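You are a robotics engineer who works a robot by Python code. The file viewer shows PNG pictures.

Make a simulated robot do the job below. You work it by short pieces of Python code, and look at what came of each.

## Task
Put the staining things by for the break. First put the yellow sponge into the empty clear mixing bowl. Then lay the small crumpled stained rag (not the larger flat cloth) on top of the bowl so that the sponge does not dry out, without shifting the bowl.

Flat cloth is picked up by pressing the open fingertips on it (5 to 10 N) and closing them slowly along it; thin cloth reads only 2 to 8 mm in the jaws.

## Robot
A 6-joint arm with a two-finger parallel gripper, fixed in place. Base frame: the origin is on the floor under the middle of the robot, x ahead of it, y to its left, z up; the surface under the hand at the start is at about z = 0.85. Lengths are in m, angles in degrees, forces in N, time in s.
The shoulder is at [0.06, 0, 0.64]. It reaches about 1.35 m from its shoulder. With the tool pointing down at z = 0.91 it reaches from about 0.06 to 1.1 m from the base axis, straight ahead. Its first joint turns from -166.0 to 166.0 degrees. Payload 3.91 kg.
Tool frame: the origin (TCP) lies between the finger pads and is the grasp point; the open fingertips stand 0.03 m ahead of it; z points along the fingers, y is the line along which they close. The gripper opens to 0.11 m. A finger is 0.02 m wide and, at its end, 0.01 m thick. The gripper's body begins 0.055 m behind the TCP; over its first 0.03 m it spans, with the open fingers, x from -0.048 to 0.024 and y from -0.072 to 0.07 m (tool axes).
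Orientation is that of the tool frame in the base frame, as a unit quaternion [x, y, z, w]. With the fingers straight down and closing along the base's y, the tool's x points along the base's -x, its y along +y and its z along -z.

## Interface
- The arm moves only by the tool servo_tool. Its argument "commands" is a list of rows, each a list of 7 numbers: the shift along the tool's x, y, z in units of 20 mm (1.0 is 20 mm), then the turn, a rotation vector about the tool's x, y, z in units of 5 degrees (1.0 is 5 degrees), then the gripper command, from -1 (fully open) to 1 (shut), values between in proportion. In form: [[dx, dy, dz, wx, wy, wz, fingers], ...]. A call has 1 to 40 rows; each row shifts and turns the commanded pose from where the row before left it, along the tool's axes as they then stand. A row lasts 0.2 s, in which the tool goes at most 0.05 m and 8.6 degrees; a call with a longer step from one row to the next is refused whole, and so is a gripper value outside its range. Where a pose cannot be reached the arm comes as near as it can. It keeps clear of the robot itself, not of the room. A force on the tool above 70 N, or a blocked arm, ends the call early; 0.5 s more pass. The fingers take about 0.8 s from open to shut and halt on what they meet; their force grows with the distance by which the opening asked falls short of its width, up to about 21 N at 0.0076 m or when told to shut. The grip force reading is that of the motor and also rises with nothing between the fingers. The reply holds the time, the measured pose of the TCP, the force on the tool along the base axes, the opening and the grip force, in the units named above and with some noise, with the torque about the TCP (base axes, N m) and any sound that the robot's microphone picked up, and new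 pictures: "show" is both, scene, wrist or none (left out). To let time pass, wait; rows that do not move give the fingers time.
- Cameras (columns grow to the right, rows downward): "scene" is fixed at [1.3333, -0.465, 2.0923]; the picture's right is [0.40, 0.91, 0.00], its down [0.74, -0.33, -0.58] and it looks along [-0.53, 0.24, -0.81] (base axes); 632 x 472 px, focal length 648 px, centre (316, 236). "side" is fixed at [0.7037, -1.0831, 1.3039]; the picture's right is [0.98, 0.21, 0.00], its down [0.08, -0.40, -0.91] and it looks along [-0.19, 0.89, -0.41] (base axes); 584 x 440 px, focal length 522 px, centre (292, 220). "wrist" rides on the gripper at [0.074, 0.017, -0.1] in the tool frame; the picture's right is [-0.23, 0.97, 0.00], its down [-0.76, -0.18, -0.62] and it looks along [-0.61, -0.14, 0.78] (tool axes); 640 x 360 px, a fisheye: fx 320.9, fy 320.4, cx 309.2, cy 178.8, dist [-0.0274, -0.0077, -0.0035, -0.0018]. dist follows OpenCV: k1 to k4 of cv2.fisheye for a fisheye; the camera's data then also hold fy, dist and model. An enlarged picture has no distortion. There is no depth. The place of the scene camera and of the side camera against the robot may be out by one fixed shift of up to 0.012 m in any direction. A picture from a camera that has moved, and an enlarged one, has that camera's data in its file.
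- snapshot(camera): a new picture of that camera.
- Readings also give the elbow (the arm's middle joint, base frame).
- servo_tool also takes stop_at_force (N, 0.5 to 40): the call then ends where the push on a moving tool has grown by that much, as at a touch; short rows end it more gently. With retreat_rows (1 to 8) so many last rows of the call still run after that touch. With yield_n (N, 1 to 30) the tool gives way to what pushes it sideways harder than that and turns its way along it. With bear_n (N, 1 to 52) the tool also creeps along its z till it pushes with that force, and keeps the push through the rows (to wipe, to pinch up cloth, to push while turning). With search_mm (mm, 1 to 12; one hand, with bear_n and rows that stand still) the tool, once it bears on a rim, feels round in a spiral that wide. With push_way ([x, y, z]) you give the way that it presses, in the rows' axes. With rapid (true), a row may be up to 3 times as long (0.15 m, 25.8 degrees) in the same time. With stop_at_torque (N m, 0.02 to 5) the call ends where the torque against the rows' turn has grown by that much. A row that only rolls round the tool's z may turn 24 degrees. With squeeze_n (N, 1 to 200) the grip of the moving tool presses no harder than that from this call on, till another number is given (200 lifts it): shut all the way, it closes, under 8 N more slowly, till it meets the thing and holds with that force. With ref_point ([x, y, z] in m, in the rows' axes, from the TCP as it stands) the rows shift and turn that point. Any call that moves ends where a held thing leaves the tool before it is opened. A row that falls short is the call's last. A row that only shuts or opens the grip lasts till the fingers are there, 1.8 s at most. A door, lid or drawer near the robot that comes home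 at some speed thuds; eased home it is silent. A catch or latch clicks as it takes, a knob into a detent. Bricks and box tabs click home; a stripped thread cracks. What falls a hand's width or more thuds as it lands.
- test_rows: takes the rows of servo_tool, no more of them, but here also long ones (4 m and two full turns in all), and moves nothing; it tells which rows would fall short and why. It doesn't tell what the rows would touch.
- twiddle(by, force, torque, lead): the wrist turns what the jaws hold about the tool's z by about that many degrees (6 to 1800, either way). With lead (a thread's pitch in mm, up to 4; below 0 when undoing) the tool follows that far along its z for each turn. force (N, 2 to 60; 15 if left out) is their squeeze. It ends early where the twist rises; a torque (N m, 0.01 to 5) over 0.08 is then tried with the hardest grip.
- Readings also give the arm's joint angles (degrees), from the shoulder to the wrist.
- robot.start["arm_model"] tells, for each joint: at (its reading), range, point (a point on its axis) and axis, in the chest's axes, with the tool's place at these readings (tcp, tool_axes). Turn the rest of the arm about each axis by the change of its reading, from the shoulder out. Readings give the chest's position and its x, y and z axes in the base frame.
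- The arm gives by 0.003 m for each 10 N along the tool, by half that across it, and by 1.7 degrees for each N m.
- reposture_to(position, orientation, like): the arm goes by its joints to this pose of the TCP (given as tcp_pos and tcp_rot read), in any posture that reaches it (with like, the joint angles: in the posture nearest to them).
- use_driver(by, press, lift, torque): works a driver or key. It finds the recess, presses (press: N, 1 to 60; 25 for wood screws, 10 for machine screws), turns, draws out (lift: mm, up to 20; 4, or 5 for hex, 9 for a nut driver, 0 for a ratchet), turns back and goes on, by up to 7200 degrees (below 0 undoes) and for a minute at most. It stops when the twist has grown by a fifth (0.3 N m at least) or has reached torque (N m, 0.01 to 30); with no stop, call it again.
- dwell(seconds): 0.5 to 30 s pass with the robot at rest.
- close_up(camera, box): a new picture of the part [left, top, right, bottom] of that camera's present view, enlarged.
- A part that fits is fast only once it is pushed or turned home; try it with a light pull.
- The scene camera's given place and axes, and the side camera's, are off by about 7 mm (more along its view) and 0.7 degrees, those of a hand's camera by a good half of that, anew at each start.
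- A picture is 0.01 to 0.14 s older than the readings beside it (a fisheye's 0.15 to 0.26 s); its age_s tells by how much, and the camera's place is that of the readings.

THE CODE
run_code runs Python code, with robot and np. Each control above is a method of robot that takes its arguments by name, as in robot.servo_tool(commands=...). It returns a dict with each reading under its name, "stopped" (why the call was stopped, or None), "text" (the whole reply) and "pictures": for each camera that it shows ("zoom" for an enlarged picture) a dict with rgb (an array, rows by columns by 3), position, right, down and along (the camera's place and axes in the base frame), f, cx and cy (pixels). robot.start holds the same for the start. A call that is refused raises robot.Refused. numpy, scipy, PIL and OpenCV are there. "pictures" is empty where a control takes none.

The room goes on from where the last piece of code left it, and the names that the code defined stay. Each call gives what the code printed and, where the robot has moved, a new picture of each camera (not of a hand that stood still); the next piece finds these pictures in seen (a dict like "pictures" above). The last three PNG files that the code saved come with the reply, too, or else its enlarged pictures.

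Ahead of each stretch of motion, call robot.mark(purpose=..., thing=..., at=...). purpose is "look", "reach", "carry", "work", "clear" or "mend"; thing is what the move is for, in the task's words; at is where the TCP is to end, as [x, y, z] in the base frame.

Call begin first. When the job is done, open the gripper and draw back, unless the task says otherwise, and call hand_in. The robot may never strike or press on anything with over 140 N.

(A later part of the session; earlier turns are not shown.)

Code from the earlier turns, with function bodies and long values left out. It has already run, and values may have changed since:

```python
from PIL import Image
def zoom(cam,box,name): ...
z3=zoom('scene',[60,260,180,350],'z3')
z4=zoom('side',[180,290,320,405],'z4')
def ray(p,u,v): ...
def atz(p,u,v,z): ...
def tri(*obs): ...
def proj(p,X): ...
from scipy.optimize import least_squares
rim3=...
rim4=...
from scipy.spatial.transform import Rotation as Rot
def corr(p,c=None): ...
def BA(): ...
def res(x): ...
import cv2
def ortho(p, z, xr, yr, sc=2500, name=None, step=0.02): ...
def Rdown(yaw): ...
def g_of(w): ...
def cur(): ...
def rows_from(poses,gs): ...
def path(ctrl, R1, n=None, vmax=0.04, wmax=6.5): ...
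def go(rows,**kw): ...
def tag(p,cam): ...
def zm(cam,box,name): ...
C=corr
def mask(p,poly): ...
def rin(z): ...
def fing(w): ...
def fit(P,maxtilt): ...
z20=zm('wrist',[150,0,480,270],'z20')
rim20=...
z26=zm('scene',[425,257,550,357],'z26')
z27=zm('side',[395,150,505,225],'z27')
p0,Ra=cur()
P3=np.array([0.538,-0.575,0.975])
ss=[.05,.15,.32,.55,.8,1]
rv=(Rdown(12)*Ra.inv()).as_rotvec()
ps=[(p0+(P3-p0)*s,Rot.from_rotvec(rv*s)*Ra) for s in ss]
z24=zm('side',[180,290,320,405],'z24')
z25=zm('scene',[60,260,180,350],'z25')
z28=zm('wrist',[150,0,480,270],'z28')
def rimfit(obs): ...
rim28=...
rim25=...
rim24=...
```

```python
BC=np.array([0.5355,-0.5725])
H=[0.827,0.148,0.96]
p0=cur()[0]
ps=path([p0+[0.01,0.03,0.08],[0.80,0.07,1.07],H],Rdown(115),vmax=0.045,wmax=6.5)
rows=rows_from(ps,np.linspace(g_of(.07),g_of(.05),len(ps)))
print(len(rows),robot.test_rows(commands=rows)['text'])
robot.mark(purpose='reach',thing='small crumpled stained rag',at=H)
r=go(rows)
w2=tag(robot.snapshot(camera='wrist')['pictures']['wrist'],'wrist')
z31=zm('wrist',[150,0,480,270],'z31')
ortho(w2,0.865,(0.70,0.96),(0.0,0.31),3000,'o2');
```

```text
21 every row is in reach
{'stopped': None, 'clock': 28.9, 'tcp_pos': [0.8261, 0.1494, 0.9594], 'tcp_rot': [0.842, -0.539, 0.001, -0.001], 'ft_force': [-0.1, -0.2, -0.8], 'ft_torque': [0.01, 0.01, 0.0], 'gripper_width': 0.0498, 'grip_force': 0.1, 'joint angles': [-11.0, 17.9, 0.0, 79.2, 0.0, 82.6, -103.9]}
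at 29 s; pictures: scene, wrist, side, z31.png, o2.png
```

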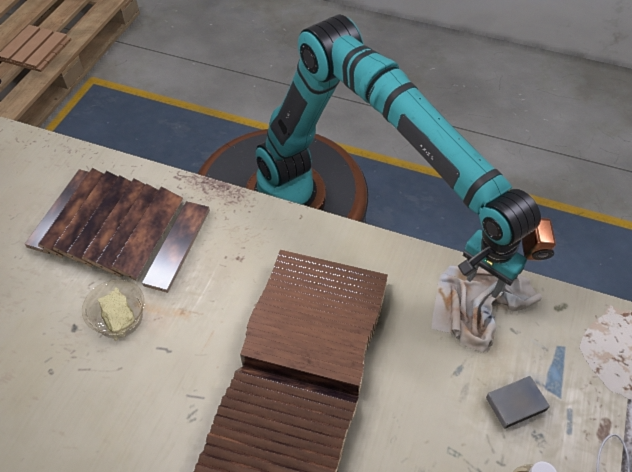

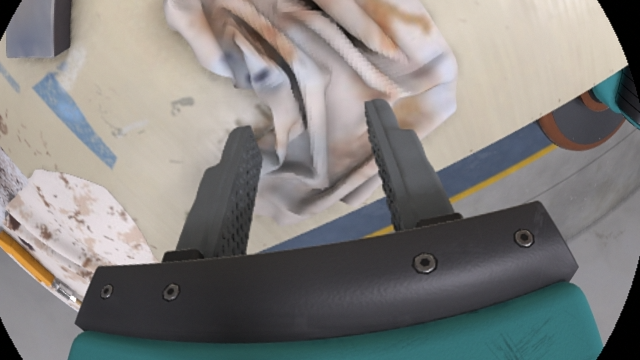

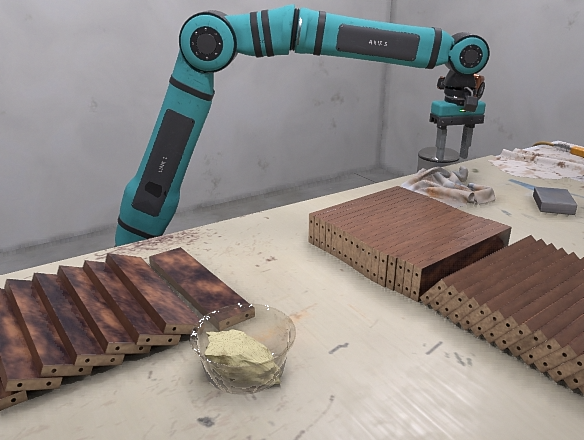

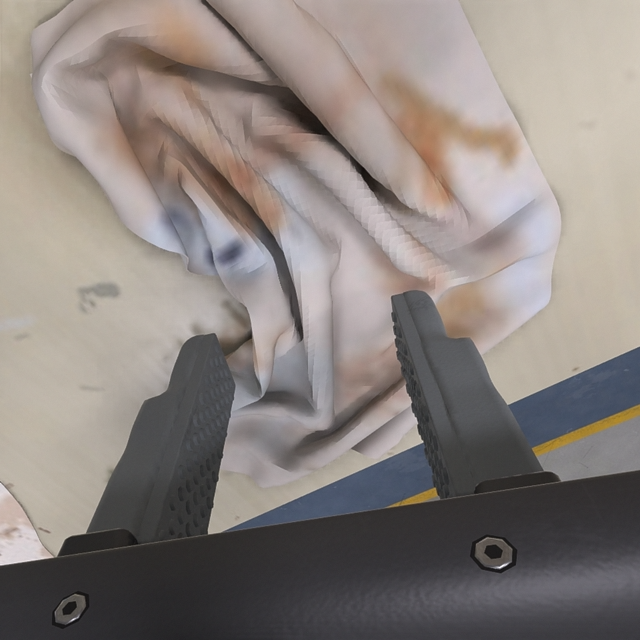

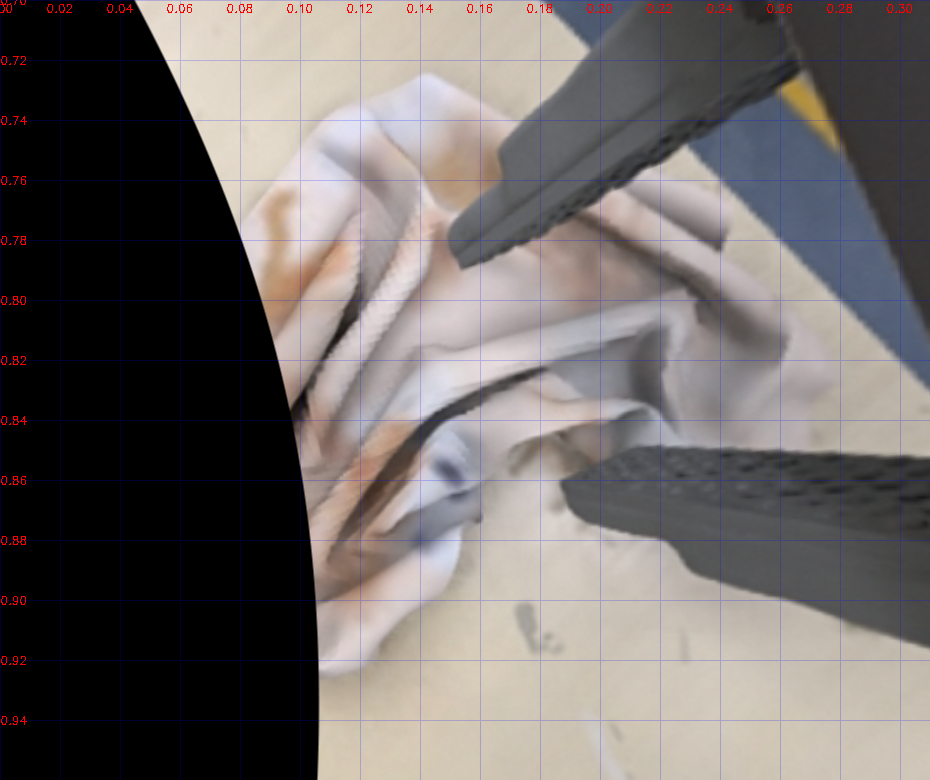

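```python
G2=np.array([0.8175,0.154,0.881])
robot.mark(purpose='reach',thing='small crumpled stained rag',at=G2.tolist())
ps=path([[G2[0],G2[1],0.94],[G2[0],G2[1],0.90]],Rdown(115),n=4)
r=go(rows_from(ps,[g_of(.044)]*len(ps)),squeeze_n=200)
p0=cur()[0]
ps=[(np.array([G2[0],G2[1],z]),Rdown(115)) for z in np.linspace(p0[2],0.875,7)[1:]]
r=go(rows_from(ps,[g_of(.044)]*len(ps)),stop_at_force=4)
print(r['text'])
z32=zm('wrist',[150,0,480,270],'z32')
z33=zm('side',[395,140,505,225],'z33')
```

```text
{'stopped': None, 'clock': 30.2, 'tcp_pos': [0.8165, 0.1502, 0.9024], 'tcp_rot': [0.845, -0.535, -0.001, 0.001], 'ft_force': [0.5, 0.1, 0.6], 'ft_torque': [0.02, 0.01, -0.02], 'gripper_width': 0.0437, 'grip_force': 0.2, 'joint angles': [-11.3, 17.7, 0.0, 85.5, 0.0, 76.6, -104.0]}
{'stopped': "stopped in row 6: the force on the tool changed by as much as was asked; the commanded pose now lies on the row's line, as far along as the tool got", 'clock': 32.0, 'tcp_pos': [0.8189, 0.1549, 0.8834], 'tcp_rot': [0.843, -0.538, 0.0, -0.001], 'ft_force': [-0.5, -0.2, 2.4], 'ft_torque': [0.04, -0.07, -0.01], 'gripper_width': 0.0437, 'grip_force': 0.0, 'joint angles': [-11.6, 18.2, 0.0, 86.7, 0.0, 74.8, -103.2]}
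clock: 32.0
tcp_pos: [0.8189, 0.1549, 0.8834]
tcp_rot: [0.843, -0.538, 0.0, -0.001]
ft_force: [-0.5, -0.2, 2.4]
ft_torque: [0.04, -0.07, -0.01]
gripper_width: 0.0437
grip_force: 0.0
joint angles: [-11.6, 18.2, 0.0, 86.7, 0.0, 74.8, -103.2]
elbow: [0.2822, 0.0459, 1.1895]
joints allow a turn about the tool's z of: [270.0, -70.0]
chest position: [0.0625, 0.0004, 0.6392]
chest axes: [[1.0, 0.0, -0.0043], [0.0, 1.0, -0.0007], [0.0043, 0.0007, 1.0]]
stopped in row 6: the force on the tool changed by as much as was asked; the commanded pose now lies on the row's line, as far along as the tool got
at 32 s; pictures: scene, wrist, side, z32.png, z33.png
```

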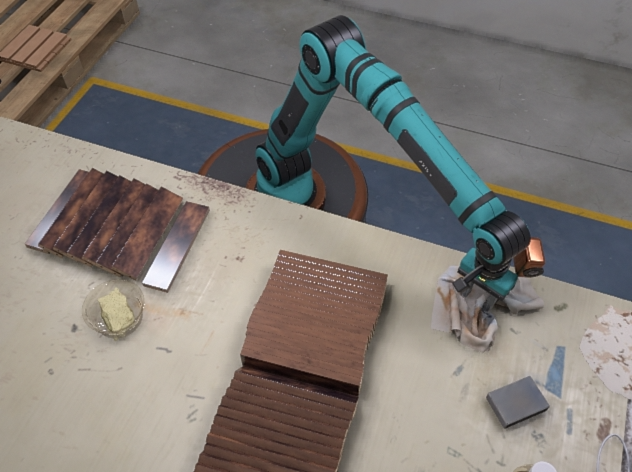

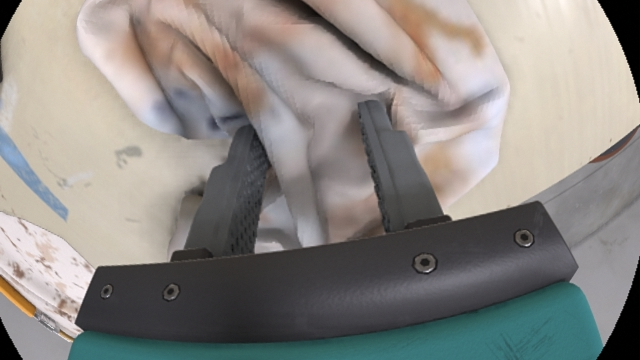

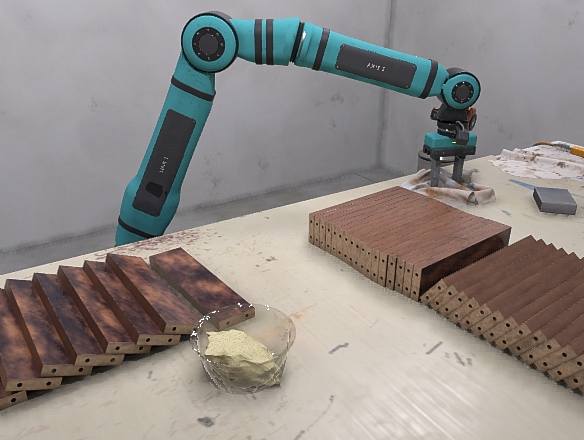

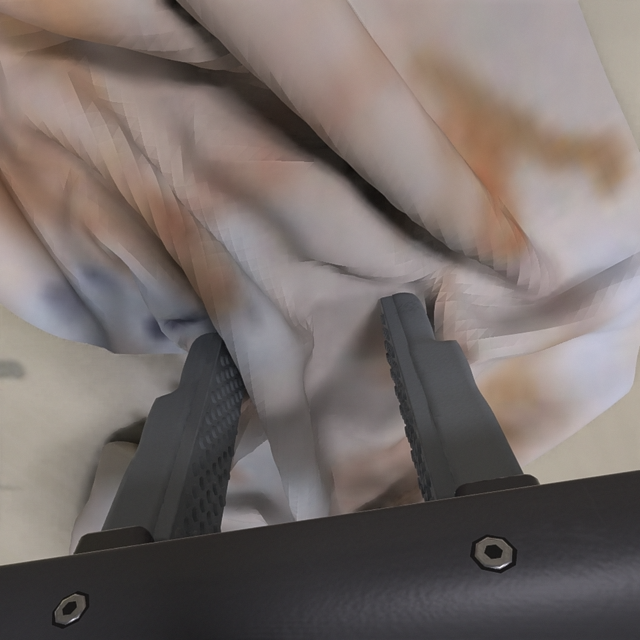

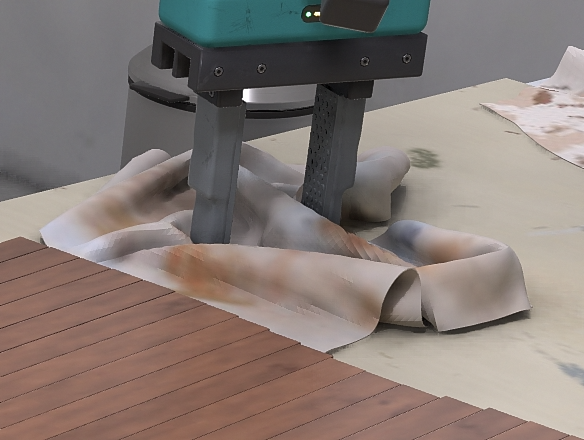

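```python
rows=[[0,0,0,0,0,0,g_of(w)] for w in(.037,.030,.023,.016,0.0)]
r=go(rows,bear_n=5)
print(r['text'])
z32=zm('wrist',[150,0,480,270],'z32')
z33=zm('side',[395,140,505,225],'z33')
```

```text
{'stopped': None, 'clock': 38.6, 'tcp_pos': [0.8193, 0.1566, 0.8828], 'tcp_rot': [0.842, -0.539, 0.002, 0.0], 'ft_force': [-0.2, 0.3, 4.6], 'ft_torque': [0.04, -0.03, 0.02], 'gripper_width': 0.0047, 'grip_force': 2.3, 'joint angles': [-11.7, 18.2, 0.0, 86.7, -0.2, 74.7, -103.0]}
clock: 38.6
tcp_pos: [0.8193, 0.1566, 0.8828]
tcp_rot: [0.842, -0.539, 0.002, 0.0]
ft_force: [-0.2, 0.3, 4.6]
mean force: [0.28, 0.26, 4.81]
ft_torque: [0.04, -0.03, 0.02]
gripper_width: 0.0047
grip_force: 2.3
joint angles: [-11.7, 18.2, 0.0, 86.7, -0.2, 74.7, -103.0]
elbow: [0.2848, 0.0453, 1.1884]
joints allow a turn about the tool's z of: [270.0, -70.0]
chest position: [0.0625, 0.0004, 0.6392]
chest axes: [[1.0, 0.0, -0.0041], [0.0, 1.0, -0.0007], [0.0041, 0.0007, 1.0]]
at 39 s; pictures: scene, wrist, side, z32.png, z33.png
```

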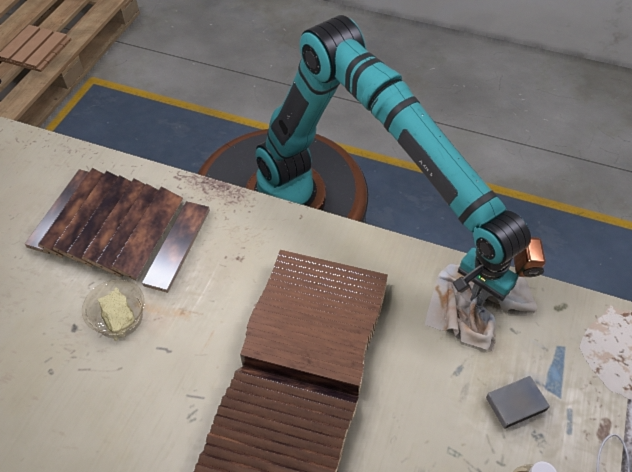

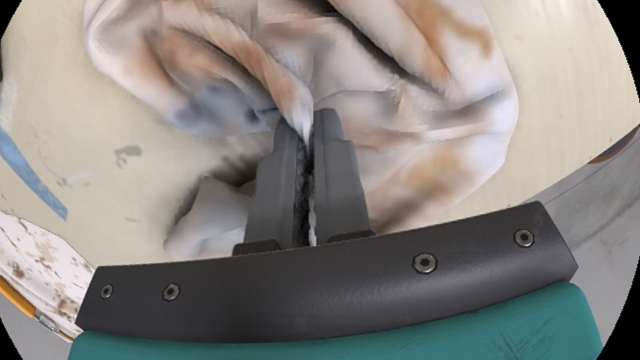

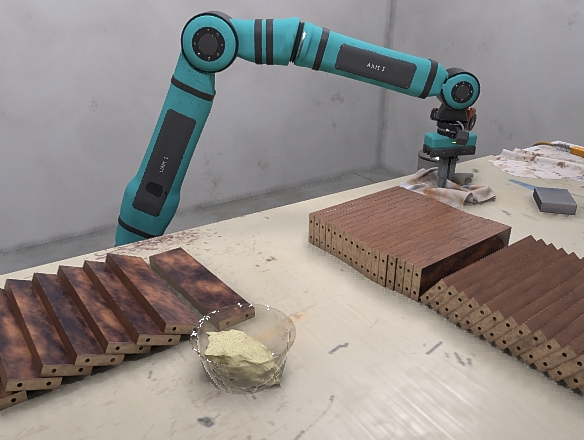

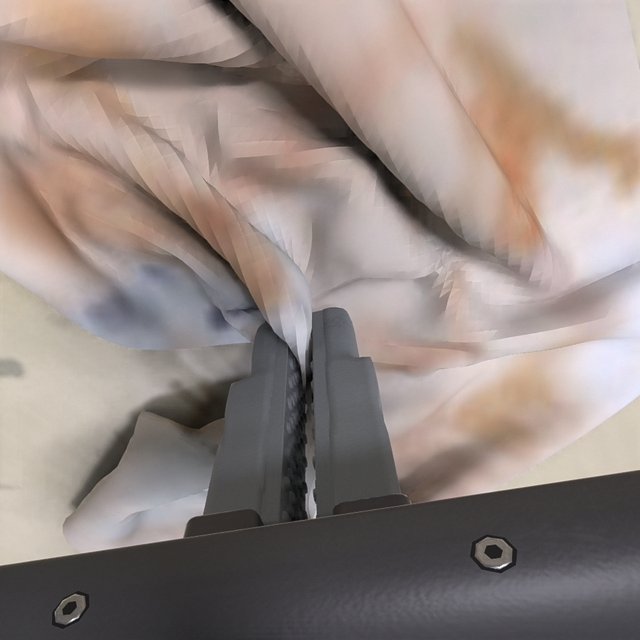

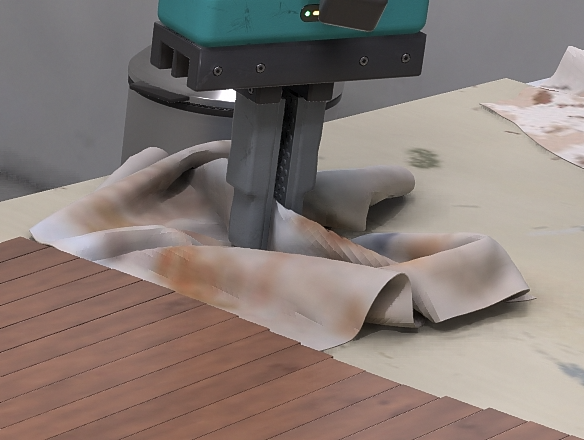

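```python
p0=cur()[0]
L=[0.812,0.135,1.10]
robot.mark(purpose='carry',thing='small crumpled stained rag',at=L)
ps=path([p0+[0,0,0.15],L],Rdown(112),n=10)
r=go(rows_from(ps,[1]*len(ps)),squeeze_n=200)
z34=zm('side',[370,20,530,220],'z34')
z35=zm('scene',[420,170,600,340],'z35')
```

```text
{'stopped': None, 'clock': 41.1, 'tcp_pos': [0.8132, 0.1343, 1.0963], 'tcp_rot': [0.831, -0.557, -0.002, 0.002], 'ft_force': [0.5, -0.8, 0.1], 'ft_torque': [0.0, -0.02, -0.01], 'gripper_width': 0.0029, 'grip_force': 20.6, 'joint angles': [-10.1, 17.5, 0.0, 65.4, 0.0, 97.2, -102.2]}
at 42 s; pictures: scene, wrist, side, z34.png, z35.png
```

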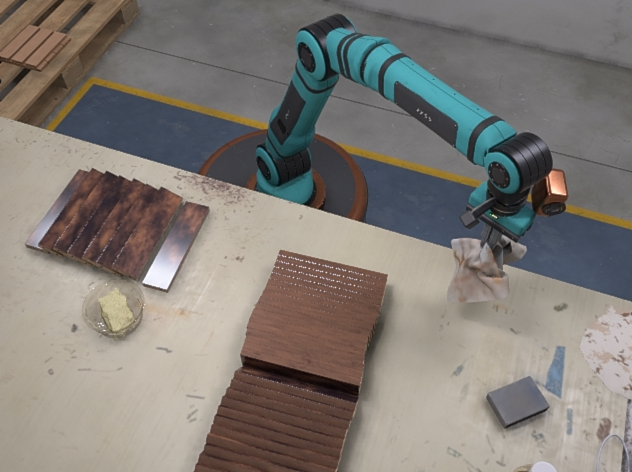

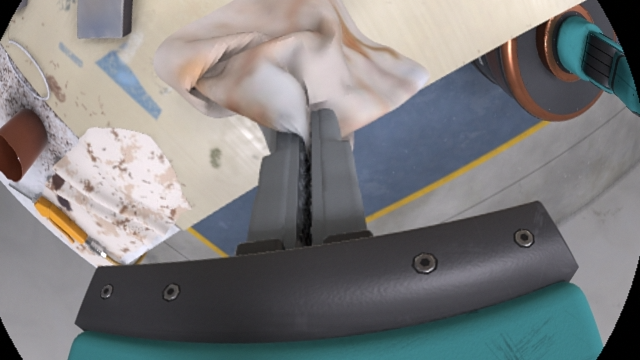

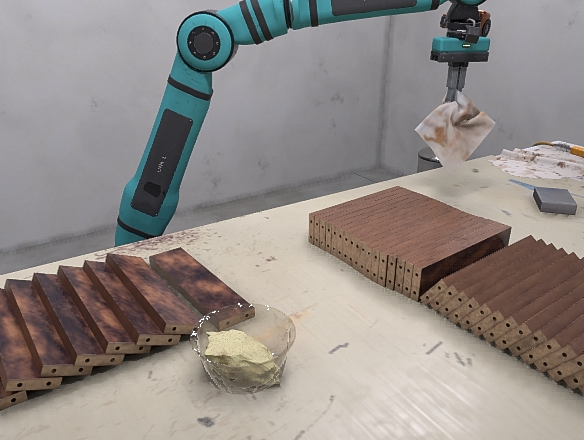

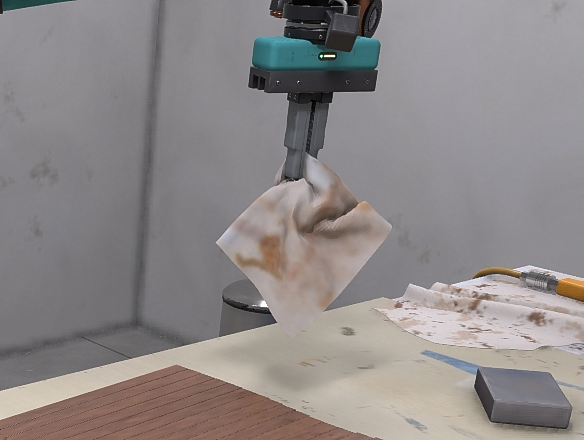

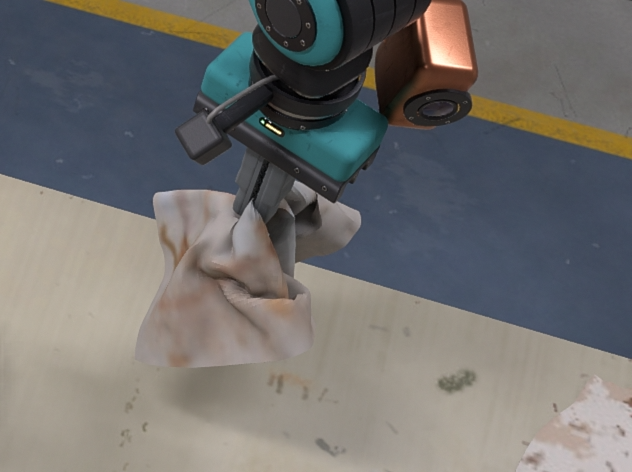

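```python
z36=zm('side',[405,80,505,180],'z36')
z37=zm('scene',[435,220,545,315],'z37')
z38=zm('wrist',[140,0,450,170],'z38')
P=cur()[0]
for n,a,b in [('bottom',(135,358),(292,337)),('left',(154,194),(216,243)),('right',(310,296),(392,228))]:
    X,e_=tri((C(z35),*a),(C(z34),*b)); print(n,X,e_,X-P)
for z in(0.92,0.95,0.98,1.01,1.04):
    X=atz(C(z35),360,213,z); print(z,X-P,proj(C(z34),X),proj(C(z38),X))
```

```text
bottom [0.818  0.0606 0.9219] [0.0011, 0.0011] [ 0.0048 -0.0737 -0.1744]
left [0.7365 0.1117 1.0003] [0.0007, 0.0007] [-0.0767 -0.0226 -0.096 ]
right [0.8926 0.1387 1.0294] [0.02, 0.02] [ 0.0794  0.0044 -0.0669]
0.92 [-0.0377  0.1587 -0.1763] [241.5716 273.4406] [372.245  539.5549]
0.95 [-0.0235  0.1394 -0.1463] [257.3644 253.5384] [356.6241 545.6075]
0.98 [-0.0092  0.1201 -0.1163] [273.9359 232.6548] [336.9476 553.2316]
1.01 [ 0.005   0.1007 -0.0863] [291.3452 210.7153] [311.4003 563.1303]
1.04 [ 0.0193  0.0814 -0.0563] [309.6576 187.6379] [276.8942 576.5003]
at 43 s; pictures: z36.png, z37.png, z38.png
```

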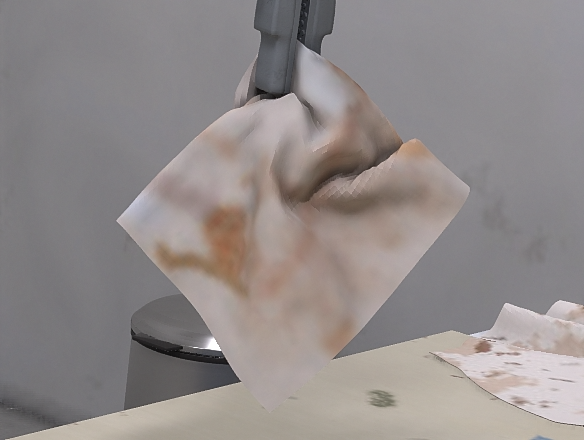

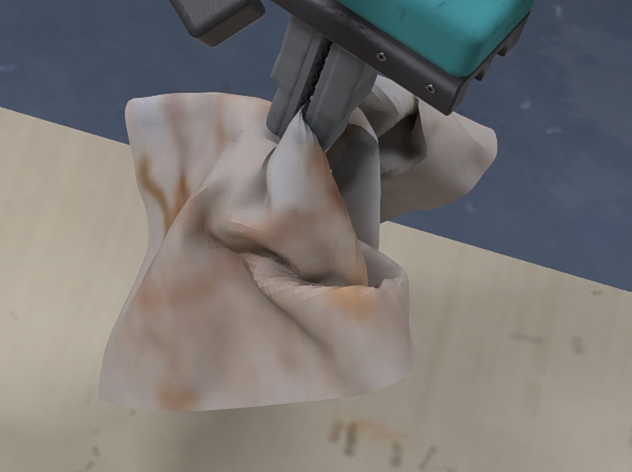

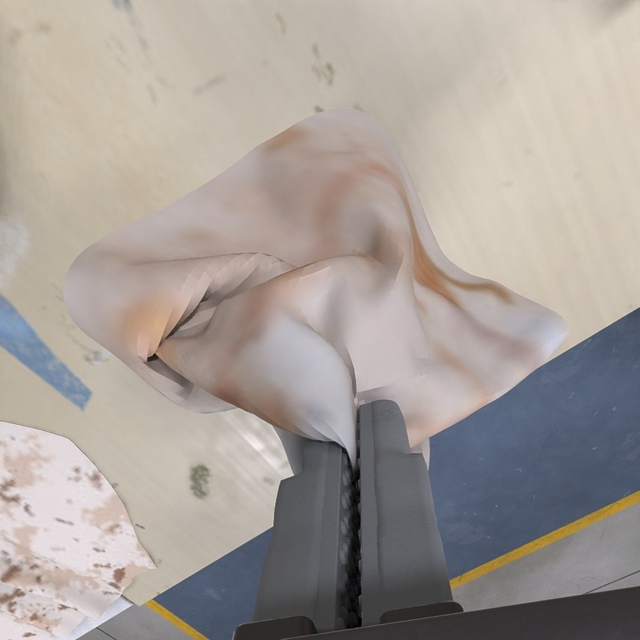

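```python
p0=cur()[0]
fd=np.array([np.cos(np.radians(224)),np.sin(np.radians(224))])
H=np.r_[BC+0.008*fd,1.10]
robot.mark(purpose='carry',thing='small crumpled stained rag',at=H.tolist())
ps=path([p0+[-0.02,-0.06,0.06],H+[0.04,0.10,0.05],H],Rdown(62),vmax=0.036)
rows=rows_from(ps,[1]*len(ps))
print(len(rows),[p.round(3).tolist() for p,_ in ps],robot.test_rows(commands=rows)['text'])
r=go(rows)
z39=zm('side',[130,150,350,405],'z39')
z40=zm('scene',[10,220,170,350],'z40')
z41=zm('wrist',[140,0,450,170],'z41')
```

```text
25 [[0.812, 0.13, 1.1], [0.806, 0.115, 1.108], [0.796, 0.089, 1.116], [0.784, 0.057, 1.123], [0.771, 0.024, 1.128], [0.758, -0.009, 1.131], [0.745, -0.041, 1.134], [0.732, -0.074, 1.136], [0.719, -0.107, 1.138], [0.706, -0.139, 1.139], [0.693, -0.172, 1.139], [0.68, -0.205, 1.139], [0.667, -0.238, 1.139], [0.653, -0.27, 1.139], [0.64, -0.303, 1.138], [0.627, -0.336, 1.136], [0.614, -0.369, 1.134], [0.601, -0.401, 1.132], [0.588, -0.434, 1.129], [0.575, -0.466, 1.125], [0.562, -0.499, 1.121], [0.549, -0.531, 1.115], [0.538, -0.558, 1.108], [0.532, -0.573, 1.102], [0.53, -0.578, 1.1]] every row is in reach
{'stopped': None, 'clock': 49.1, 'tcp_pos': [0.5272, -0.5768, 1.102], 'tcp_rot': [-0.516, 0.857, 0.0, -0.002], 'ft_force': [0.5, 0.2, -0.5], 'ft_torque': [-0.02, 0.0, 0.05], 'gripper_width': 0.0029, 'grip_force': 20.8, 'joint angles': [51.0, 15.2, 0.0, 68.1, -0.2, 96.6, -113.1]}
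at 50 s; pictures: scene, wrist, side, z39.png, z40.png, z41.png
```

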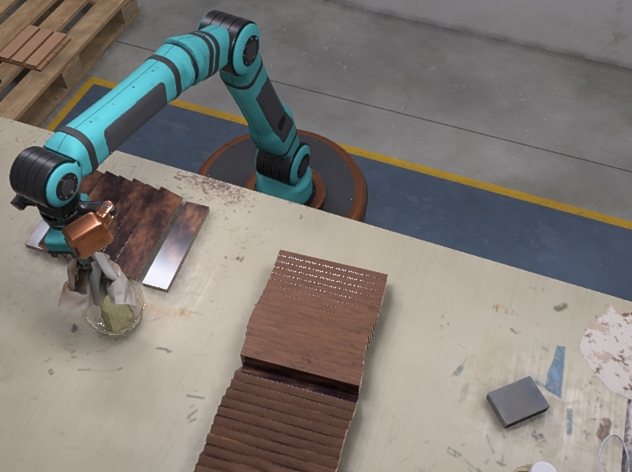

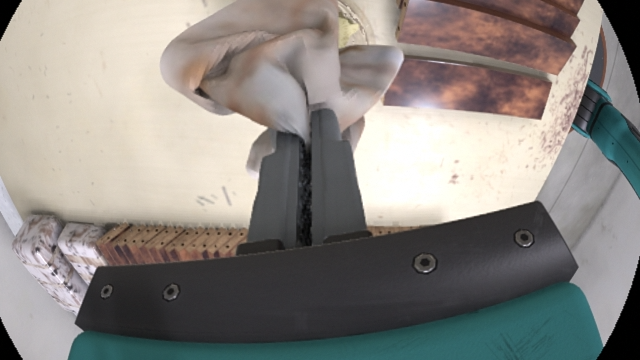

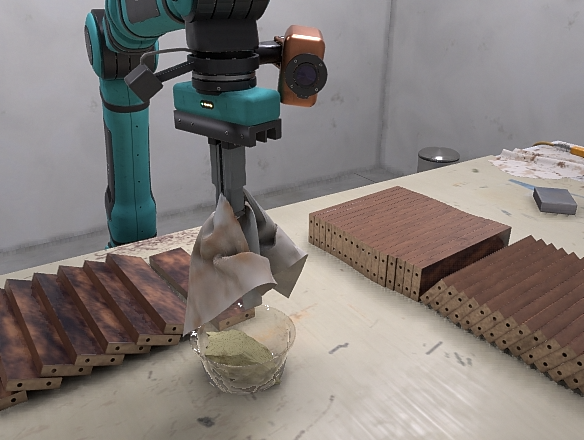

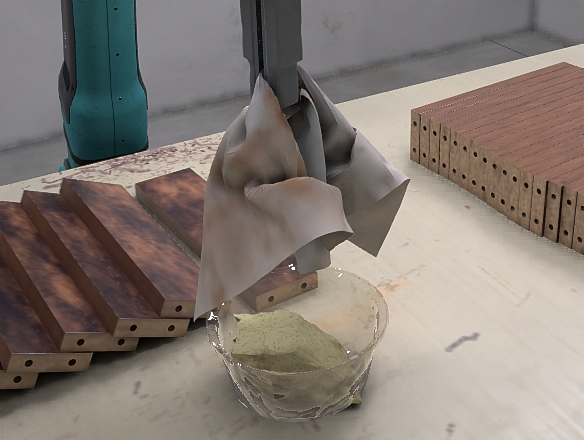

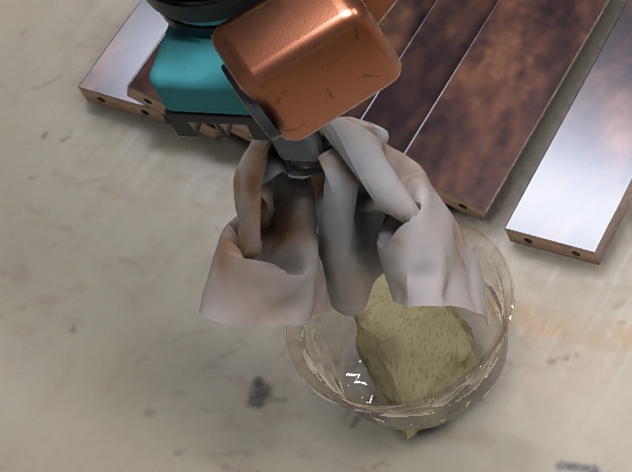

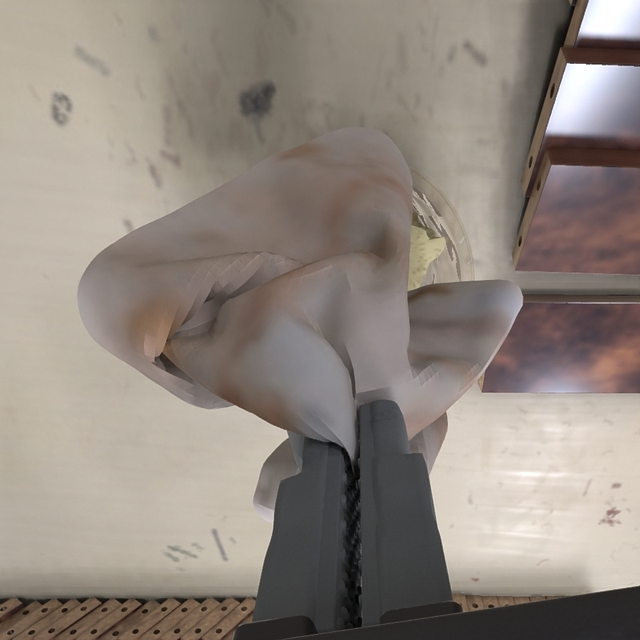

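```python
P=cur()[0]
def show(n,*o):
    X,e_=tri(*[(C(p),u,v) for p,u,v in o]); print(n,X,e_,'rel tcp',X-P,'rel bowl',X[:2]-BC)
show('front corner',(z39,194,321),(z41,350,127))
show('front corner',(z39,194,321),(z40,200,313))
show('right tip',(z39,340,230),(z41,78,295))
show('right tip',(z39,340,230),(z40,200,313))
show('mid',(z39,300,277),(z40,350,316))
show('mid2',(z39,330,250),(z40,325,312))
show('mid2',(z41,205,407),(z40,325,312))
show('back a',(z39,410,179),(z40,405,305))
show('back b',(z39,376,257),(z40,489,324))
show('back c',(z41,255,500),(z40,385,262))
show('left',(z41,522,290),(z40,388,135))
z42=zm('side',[170,180,320,345],'z42')
z43=zm('scene',[48,245,148,320],'z43')
z44=zm('wrist',[200,20,420,220],'z44')
```

```text
front corner [ 0.4852 -0.6306  0.9344] [0.0027, 0.0027] rel tcp [-0.042  -0.0538 -0.1676] rel bowl [-0.0503 -0.0581]
front corner [ 0.5107 -0.6697  0.9573] [0.0119, 0.0119] rel tcp [-0.0165 -0.0929 -0.1447] rel bowl [-0.0248 -0.0972]
right tip [ 0.5832 -0.6529  1.0251] [0.0056, 0.0056] rel tcp [ 0.056  -0.0761 -0.0769] rel bowl [ 0.0477 -0.0804]
right tip [ 0.5853 -0.6554  1.0335] [0.0048, 0.0048] rel tcp [ 0.0581 -0.0786 -0.0685] rel bowl [ 0.0498 -0.0829]
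mid [ 0.5492 -0.5947  0.9492] [0.0058, 0.0058] rel tcp [ 0.022  -0.0179 -0.1528] rel bowl [ 0.0137 -0.0222]
mid2 [ 0.5689 -0.603   0.9816] [0.0009, 0.0009] rel tcp [ 0.0417 -0.0262 -0.1204] rel bowl [ 0.0334 -0.0305]
mid2 [ 0.5878 -0.6008  1.0072] [0.001, 0.001] rel tcp [ 0.0606 -0.024  -0.0948] rel bowl [ 0.0523 -0.0283]
back a [ 0.6105 -0.5595  1.0177] [0.0021, 0.0021] rel tcp [ 0.0833  0.0173 -0.0843] rel bowl [0.075 0.013]
back b [ 0.5819 -0.527   0.9314] [0.0002, 0.0002] rel tcp [ 0.0547  0.0498 -0.1706] rel bowl [0.0464 0.0455]
back c [ 0.5897 -0.5644  1.0325] [0.0036, 0.0036] rel tcp [ 0.0625  0.0124 -0.0695] rel bowl [0.0542 0.0081]
left [ 0.4688 -0.5452  0.9786] [0.0014, 0.0014] rel tcp [-0.0584  0.0316 -0.1234] rel bowl [-0.0667  0.0273]
at 52 s; pictures: z42.png, z43.png, z44.png
```

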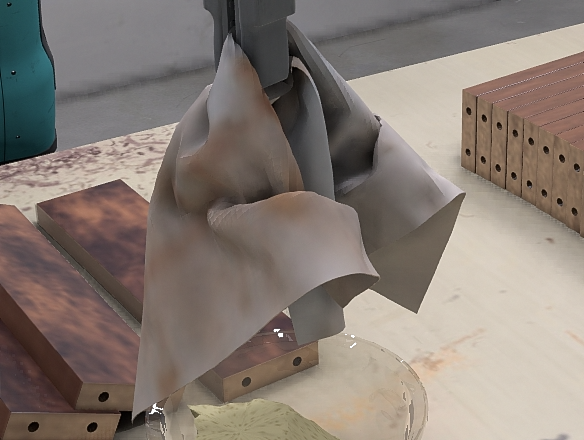

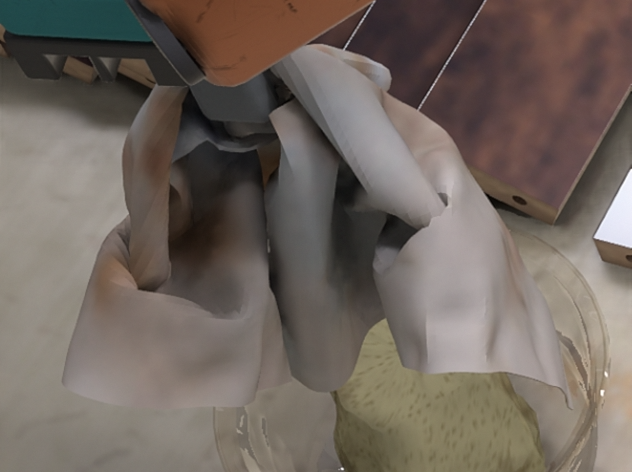

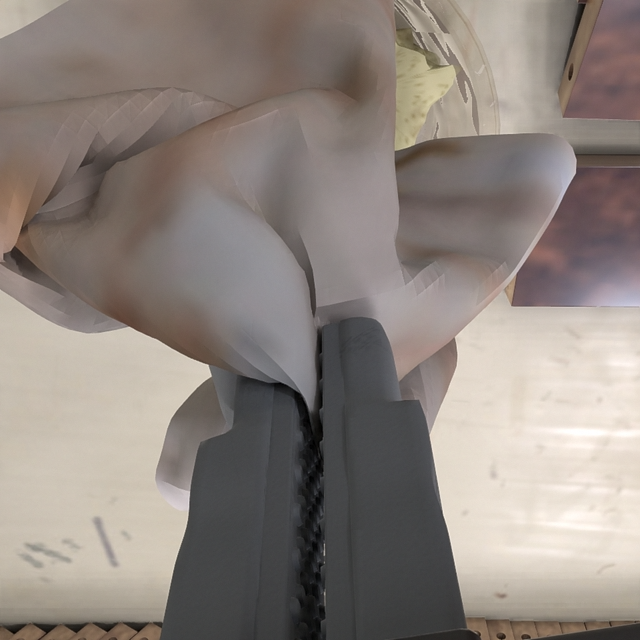

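```python
for n,a in [('left inward hem',(397,150)),('left tip',(572,150)),('left/back',(425,365)),('back lobe',(455,345)),('front edge',(395,20))]:
    for dz in(-.10,-.12,-.14,-.16):
        X=atz(C(z44),*a,P[2]+dz); print(n,dz,X-P,round(np.linalg.norm(X-P+[0,0,.03]),3),proj(C(z43),X).round(),proj(C(z42),X).round())
show('mid',(z42,344,328),(z43,325,391))
show('mid',(z42,297,344),(z43,360,350))
show('mid',(z42,344,308),(z43,290,378))
```

```text
left inward hem -0.1 [-0.0256 -0.0052 -0.1   ] 0.075 [279. 157.] [200. 225.]
left inward hem -0.12 [-0.0235  0.0001 -0.12  ] 0.093 [315. 190.] [212. 259.]
left inward hem -0.14 [-0.0215  0.0054 -0.14  ] 0.112 [349. 222.] [222. 292.]
left inward hem -0.16 [-0.0194  0.0107 -0.16  ] 0.132 [383. 253.] [233. 324.]
left tip -0.1 [-0.0558  0.0211 -0.1   ] 0.092 [339.  57.] [157. 190.]
left tip -0.12 [-0.0568  0.0291 -0.12  ] 0.11 [379.  81.] [165. 221.]
left tip -0.14 [-0.0579  0.0372 -0.14  ] 0.13 [418. 104.] [172. 249.]
left tip -0.16 [-0.059   0.0452 -0.16  ] 0.15 [456. 126.] [178. 277.]
left/back -0.1 [ 0.0026  0.0438 -0.1   ] 0.083 [453. 171.] [295. 181.]
left/back -0.12 [ 0.0075  0.0542 -0.12  ] 0.105 [504. 205.] [313. 209.]
left/back -0.14 [ 0.0125  0.0646 -0.14  ] 0.128 [554. 239.] [329. 237.]
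left/back -0.16 [ 0.0175  0.0749 -0.16  ] 0.151 [603. 271.] [346. 263.]
back lobe -0.1 [-0.007   0.0442 -0.1   ] 0.083 [447. 147.] [275. 178.]
back lobe -0.12 [-0.0031  0.0546 -0.12  ] 0.105 [497. 179.] [291. 207.]
back lobe -0.14 [ 0.0009  0.065  -0.14  ] 0.128 [546. 210.] [307. 234.]
back lobe -0.16 [ 0.0049  0.0755 -0.16  ] 0.15 [594. 241.] [321. 260.]
front edge -0.1 [-0.041 -0.026 -0.1  ] 0.085 [204. 143.] [149. 244.]
front edge -0.12 [-0.0406 -0.0228 -0.12  ] 0.101 [232. 174.] [156. 281.]
front edge -0.14 [-0.0401 -0.0197 -0.14  ] 0.119 [260. 205.] [163. 317.]
front edge -0.16 [-0.0397 -0.0165 -0.16  ] 0.137 [287. 235.] [170. 352.]
mid [ 0.5679 -0.5931  0.9655] [0.0004, 0.0004] rel tcp [ 0.0407 -0.0163 -0.1365] rel bowl [ 0.0324 -0.0206]
mid [ 0.5434 -0.5814  0.9459] [0.0003, 0.0003] rel tcp [ 0.0162 -0.0046 -0.1561] rel bowl [ 0.0079 -0.0089]
mid [ 0.5696 -0.6002  0.9806] [0.0009, 0.0009] rel tcp [ 0.0424 -0.0234 -0.1214] rel bowl [ 0.0341 -0.0277]
at 52 s; pictures: none, as the robot has not moved
```

```python
p0=cur()[0]
A=np.r_[BC+[-0.048,0.014],1.015]
robot.mark(purpose='carry',thing='small crumpled stained rag',at=[BC[0]+0.005,BC[1],0.945])
ps=path([np.r_[BC+[-0.05,0.016],1.09],np.r_[BC+[-0.052,0.016],1.06],A],Rdown(62),n=9)
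r=go(rows_from(ps,[1]*len(ps)))
z45=zm('side',[130,220,330,410],'z45')
z46=zm('scene',[45,245,175,350],'z46')
z47=zm('wrist',[140,0,480,200],'z47')
```

```text
{'stopped': None, 'clock': 54.0, 'tcp_pos': [0.487, -0.558, 1.0142], 'tcp_rot': [-0.513, 0.859, 0.003, 0.001], 'ft_force': [0.9, -0.1, 0.4], 'ft_torque': [-0.03, 0.0, 0.05], 'gripper_width': 0.0029, 'grip_force': 21.2, 'joint angles': [52.7, 10.2, 0.0, 83.9, 0.3, 86.1, -114.4]}
at 54 s; pictures: scene, wrist, side, z45.png, z46.png, z47.png
```

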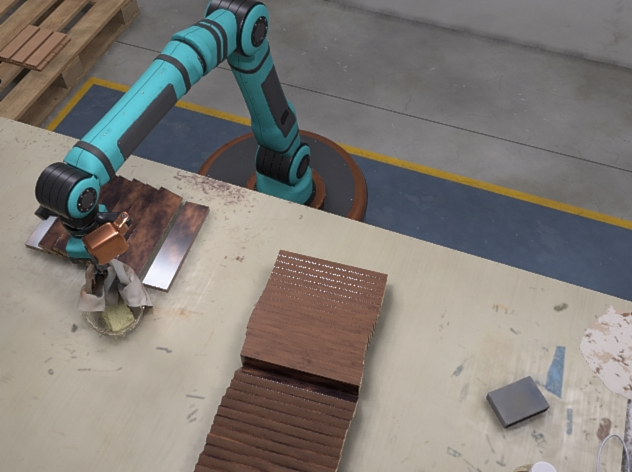

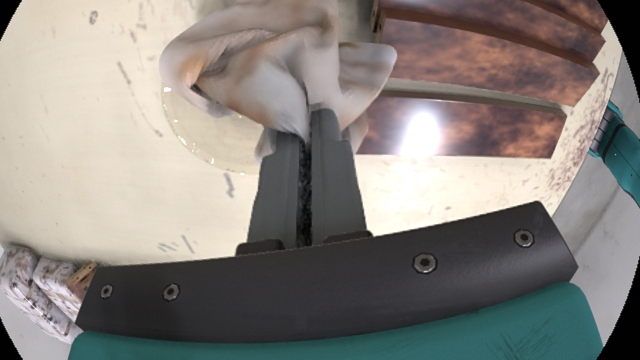

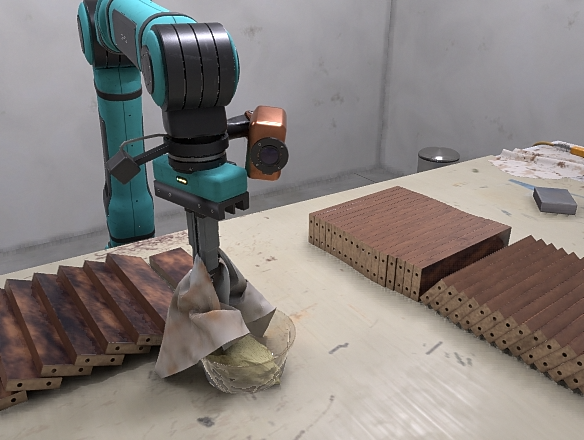

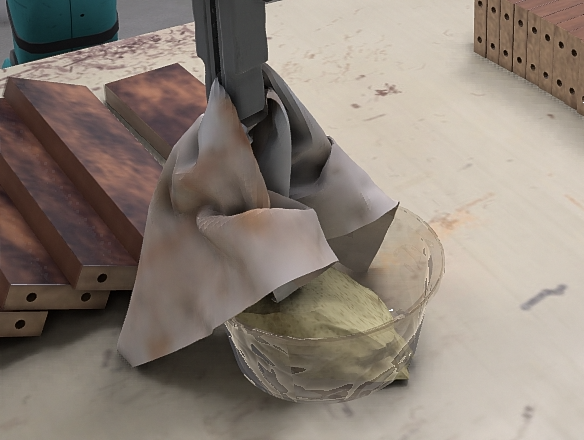

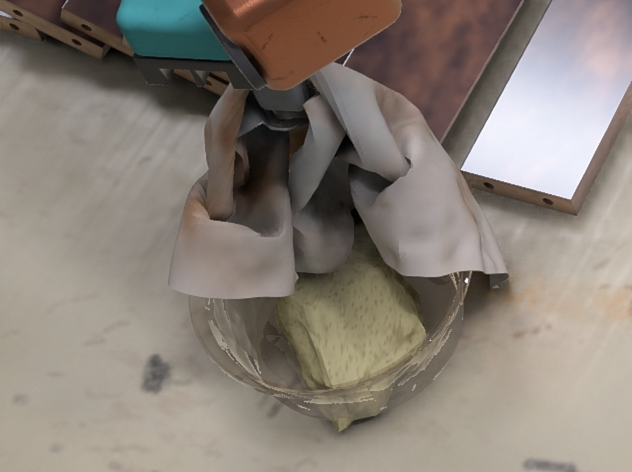

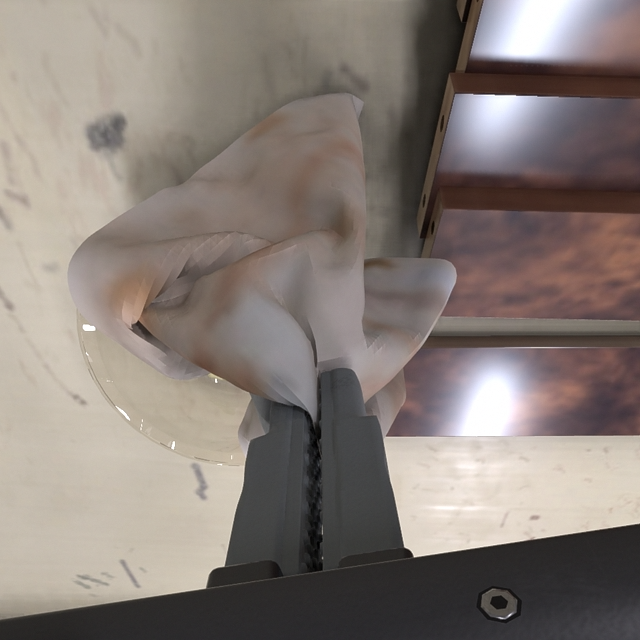

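```python
B=np.r_[BC+[0.002,-0.002],0.98]
ps=path([np.r_[BC+[-0.03,0.008],0.99],B],Rdown(62),n=8)
r=go(rows_from(ps,[1]*len(ps)))
z48=zm('side',[130,220,330,410],'z48')
z49=zm('scene',[45,245,175,350],'z49')
z50=zm('wrist',[140,0,480,200],'z50')
```

```text
{'stopped': None, 'clock': 56.2, 'tcp_pos': [0.5373, -0.5747, 0.9806], 'tcp_rot': [-0.513, 0.859, -0.001, 0.0], 'ft_force': [0.8, 0.1, -0.2], 'ft_torque': [-0.01, -0.01, 0.03], 'gripper_width': 0.0029, 'grip_force': 21.0, 'joint angles': [50.3, 14.5, 0.0, 81.8, 0.0, 83.3, -112.0]}
at 57 s; pictures: scene, wrist, side, z48.png, z49.png, z50.png
```

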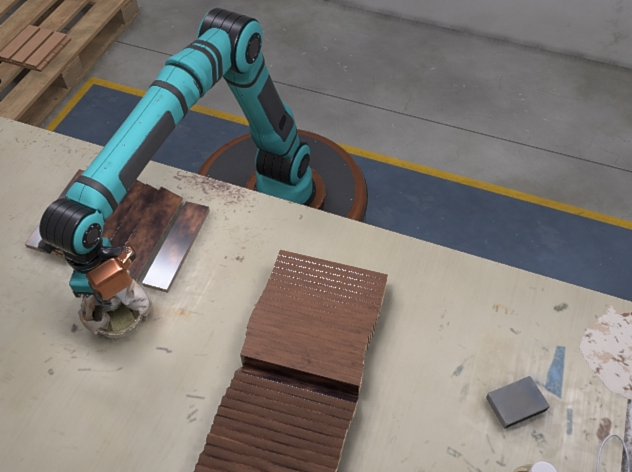

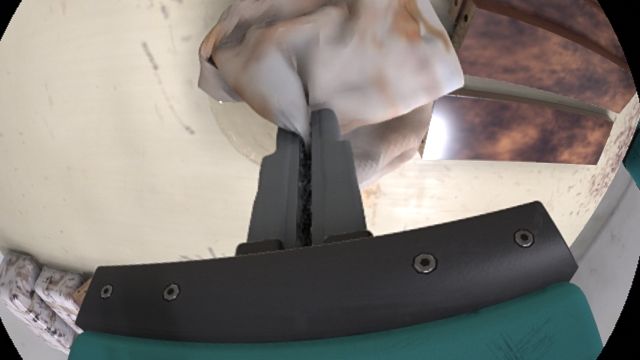

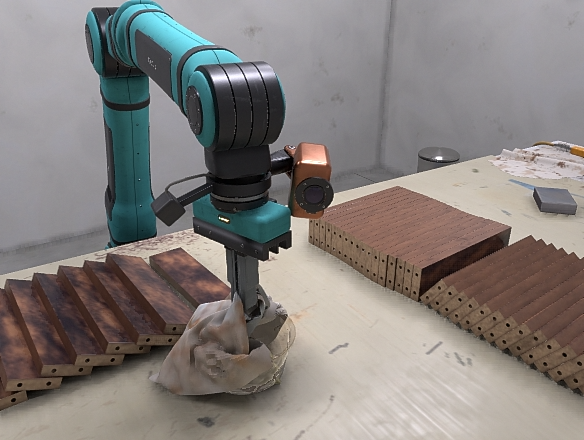

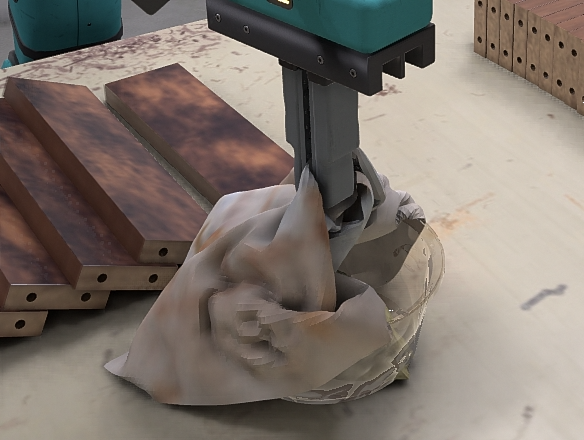

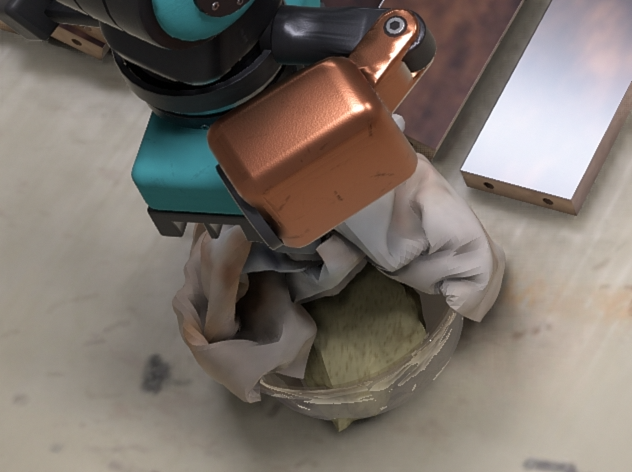

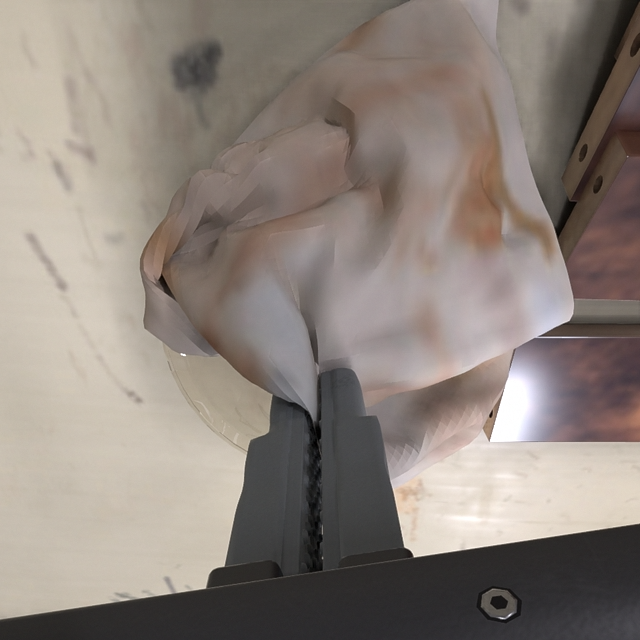

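```python
P=cur()[0]
show('left tip',(z50,573,315),(z48,222,197))
show('left tip',(z50,573,315),(z49,398,118))
show('corner in',(z49,303,379),(z50,213,356))
show('corner in',(z49,303,379),(z48,386,308))
show('mid hem',(z49,330,295),(z48,340,270))
show('back',(z49,445,295),(z48,410,215))
show('back',(z49,390,270),(z48,385,200))
def overlay(p,nm,extra=()):
    im=p['rgb'].copy()
    a=np.linspace(0,2*np.pi,73); Q=np.c_[BC[0]+.0647*np.cos(a),BC[1]+.0647*np.sin(a),np.full(73,.9045)]
    for i,u in enumerate(proj(C(p),Q)):
        cv2.circle(im,(int(u[0]),int(u[1])),1,(255,0,0),-1)
        if i%9==0 and i<72: cv2.putText(im,str(i*5),(int(u[0]),int(u[1])),0,.4,(0,0,255),1)
    Image.fromarray(im).save(nm+'.png')
overlay(z48,'a');overlay(z49,'b');overlay(z50,'c')
for a in[(495,50),(530,170),(573,315),(515,350),(480,440),(395,485)]:
    print(a,[(atz(C(z50),*a,z)[:2]-BC).round(3) for z in(.87,.9,.93)])
```

```text
left tip [ 0.4598 -0.5226  0.9029] [0.0014, 0.0014] rel tcp [-0.0775  0.0521 -0.0777] rel bowl [-0.0757  0.0499]
left tip [ 0.4612 -0.5218  0.9022] [0.0005, 0.0005] rel tcp [-0.0761  0.0529 -0.0784] rel bowl [-0.0743  0.0507]
corner in [ 0.5781 -0.5984  0.8951] [0.0007, 0.0007] rel tcp [ 0.0408 -0.0237 -0.0855] rel bowl [ 0.0426 -0.0259]
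corner in [ 0.5776 -0.5983  0.8985] [0.0024, 0.0024] rel tcp [ 0.0403 -0.0236 -0.0821] rel bowl [ 0.0421 -0.0258]
mid hem [ 0.5451 -0.5762  0.9028] [0.0, 0.0] rel tcp [ 0.0078 -0.0015 -0.0778] rel bowl [ 0.0096 -0.0037]
back [ 0.5716 -0.5271  0.909 ] [0.0003, 0.0003] rel tcp [ 0.0343  0.0476 -0.0716] rel bowl [0.0361 0.0454]
back [ 0.5619 -0.5455  0.9296] [0.0005, 0.0005] rel tcp [ 0.0246  0.0292 -0.051 ] rel bowl [0.0264 0.027 ]
(495, 50) [array([-0.096, -0.03 ]), array([-0.089, -0.034]), array([-0.081, -0.039])]
(530, 170) [array([-0.09 ,  0.008]), array([-0.083, -0.002]), array([-0.077, -0.011])]
(573, 315) [array([-0.08 ,  0.072]), array([-0.075,  0.052]), array([-0.07 ,  0.033])]
(515, 350) [array([-0.053,  0.07 ]), array([-0.052,  0.051]), array([-0.051,  0.032])]
(480, 440) [array([-0.016,  0.105]), array([-0.02 ,  0.081]), array([-0.024,  0.057])]
(395, 485) [array([0.036, 0.101]), array([0.024, 0.077]), array([0.013, 0.054])]
at 57 s; pictures: a.png, b.png, c.png
```

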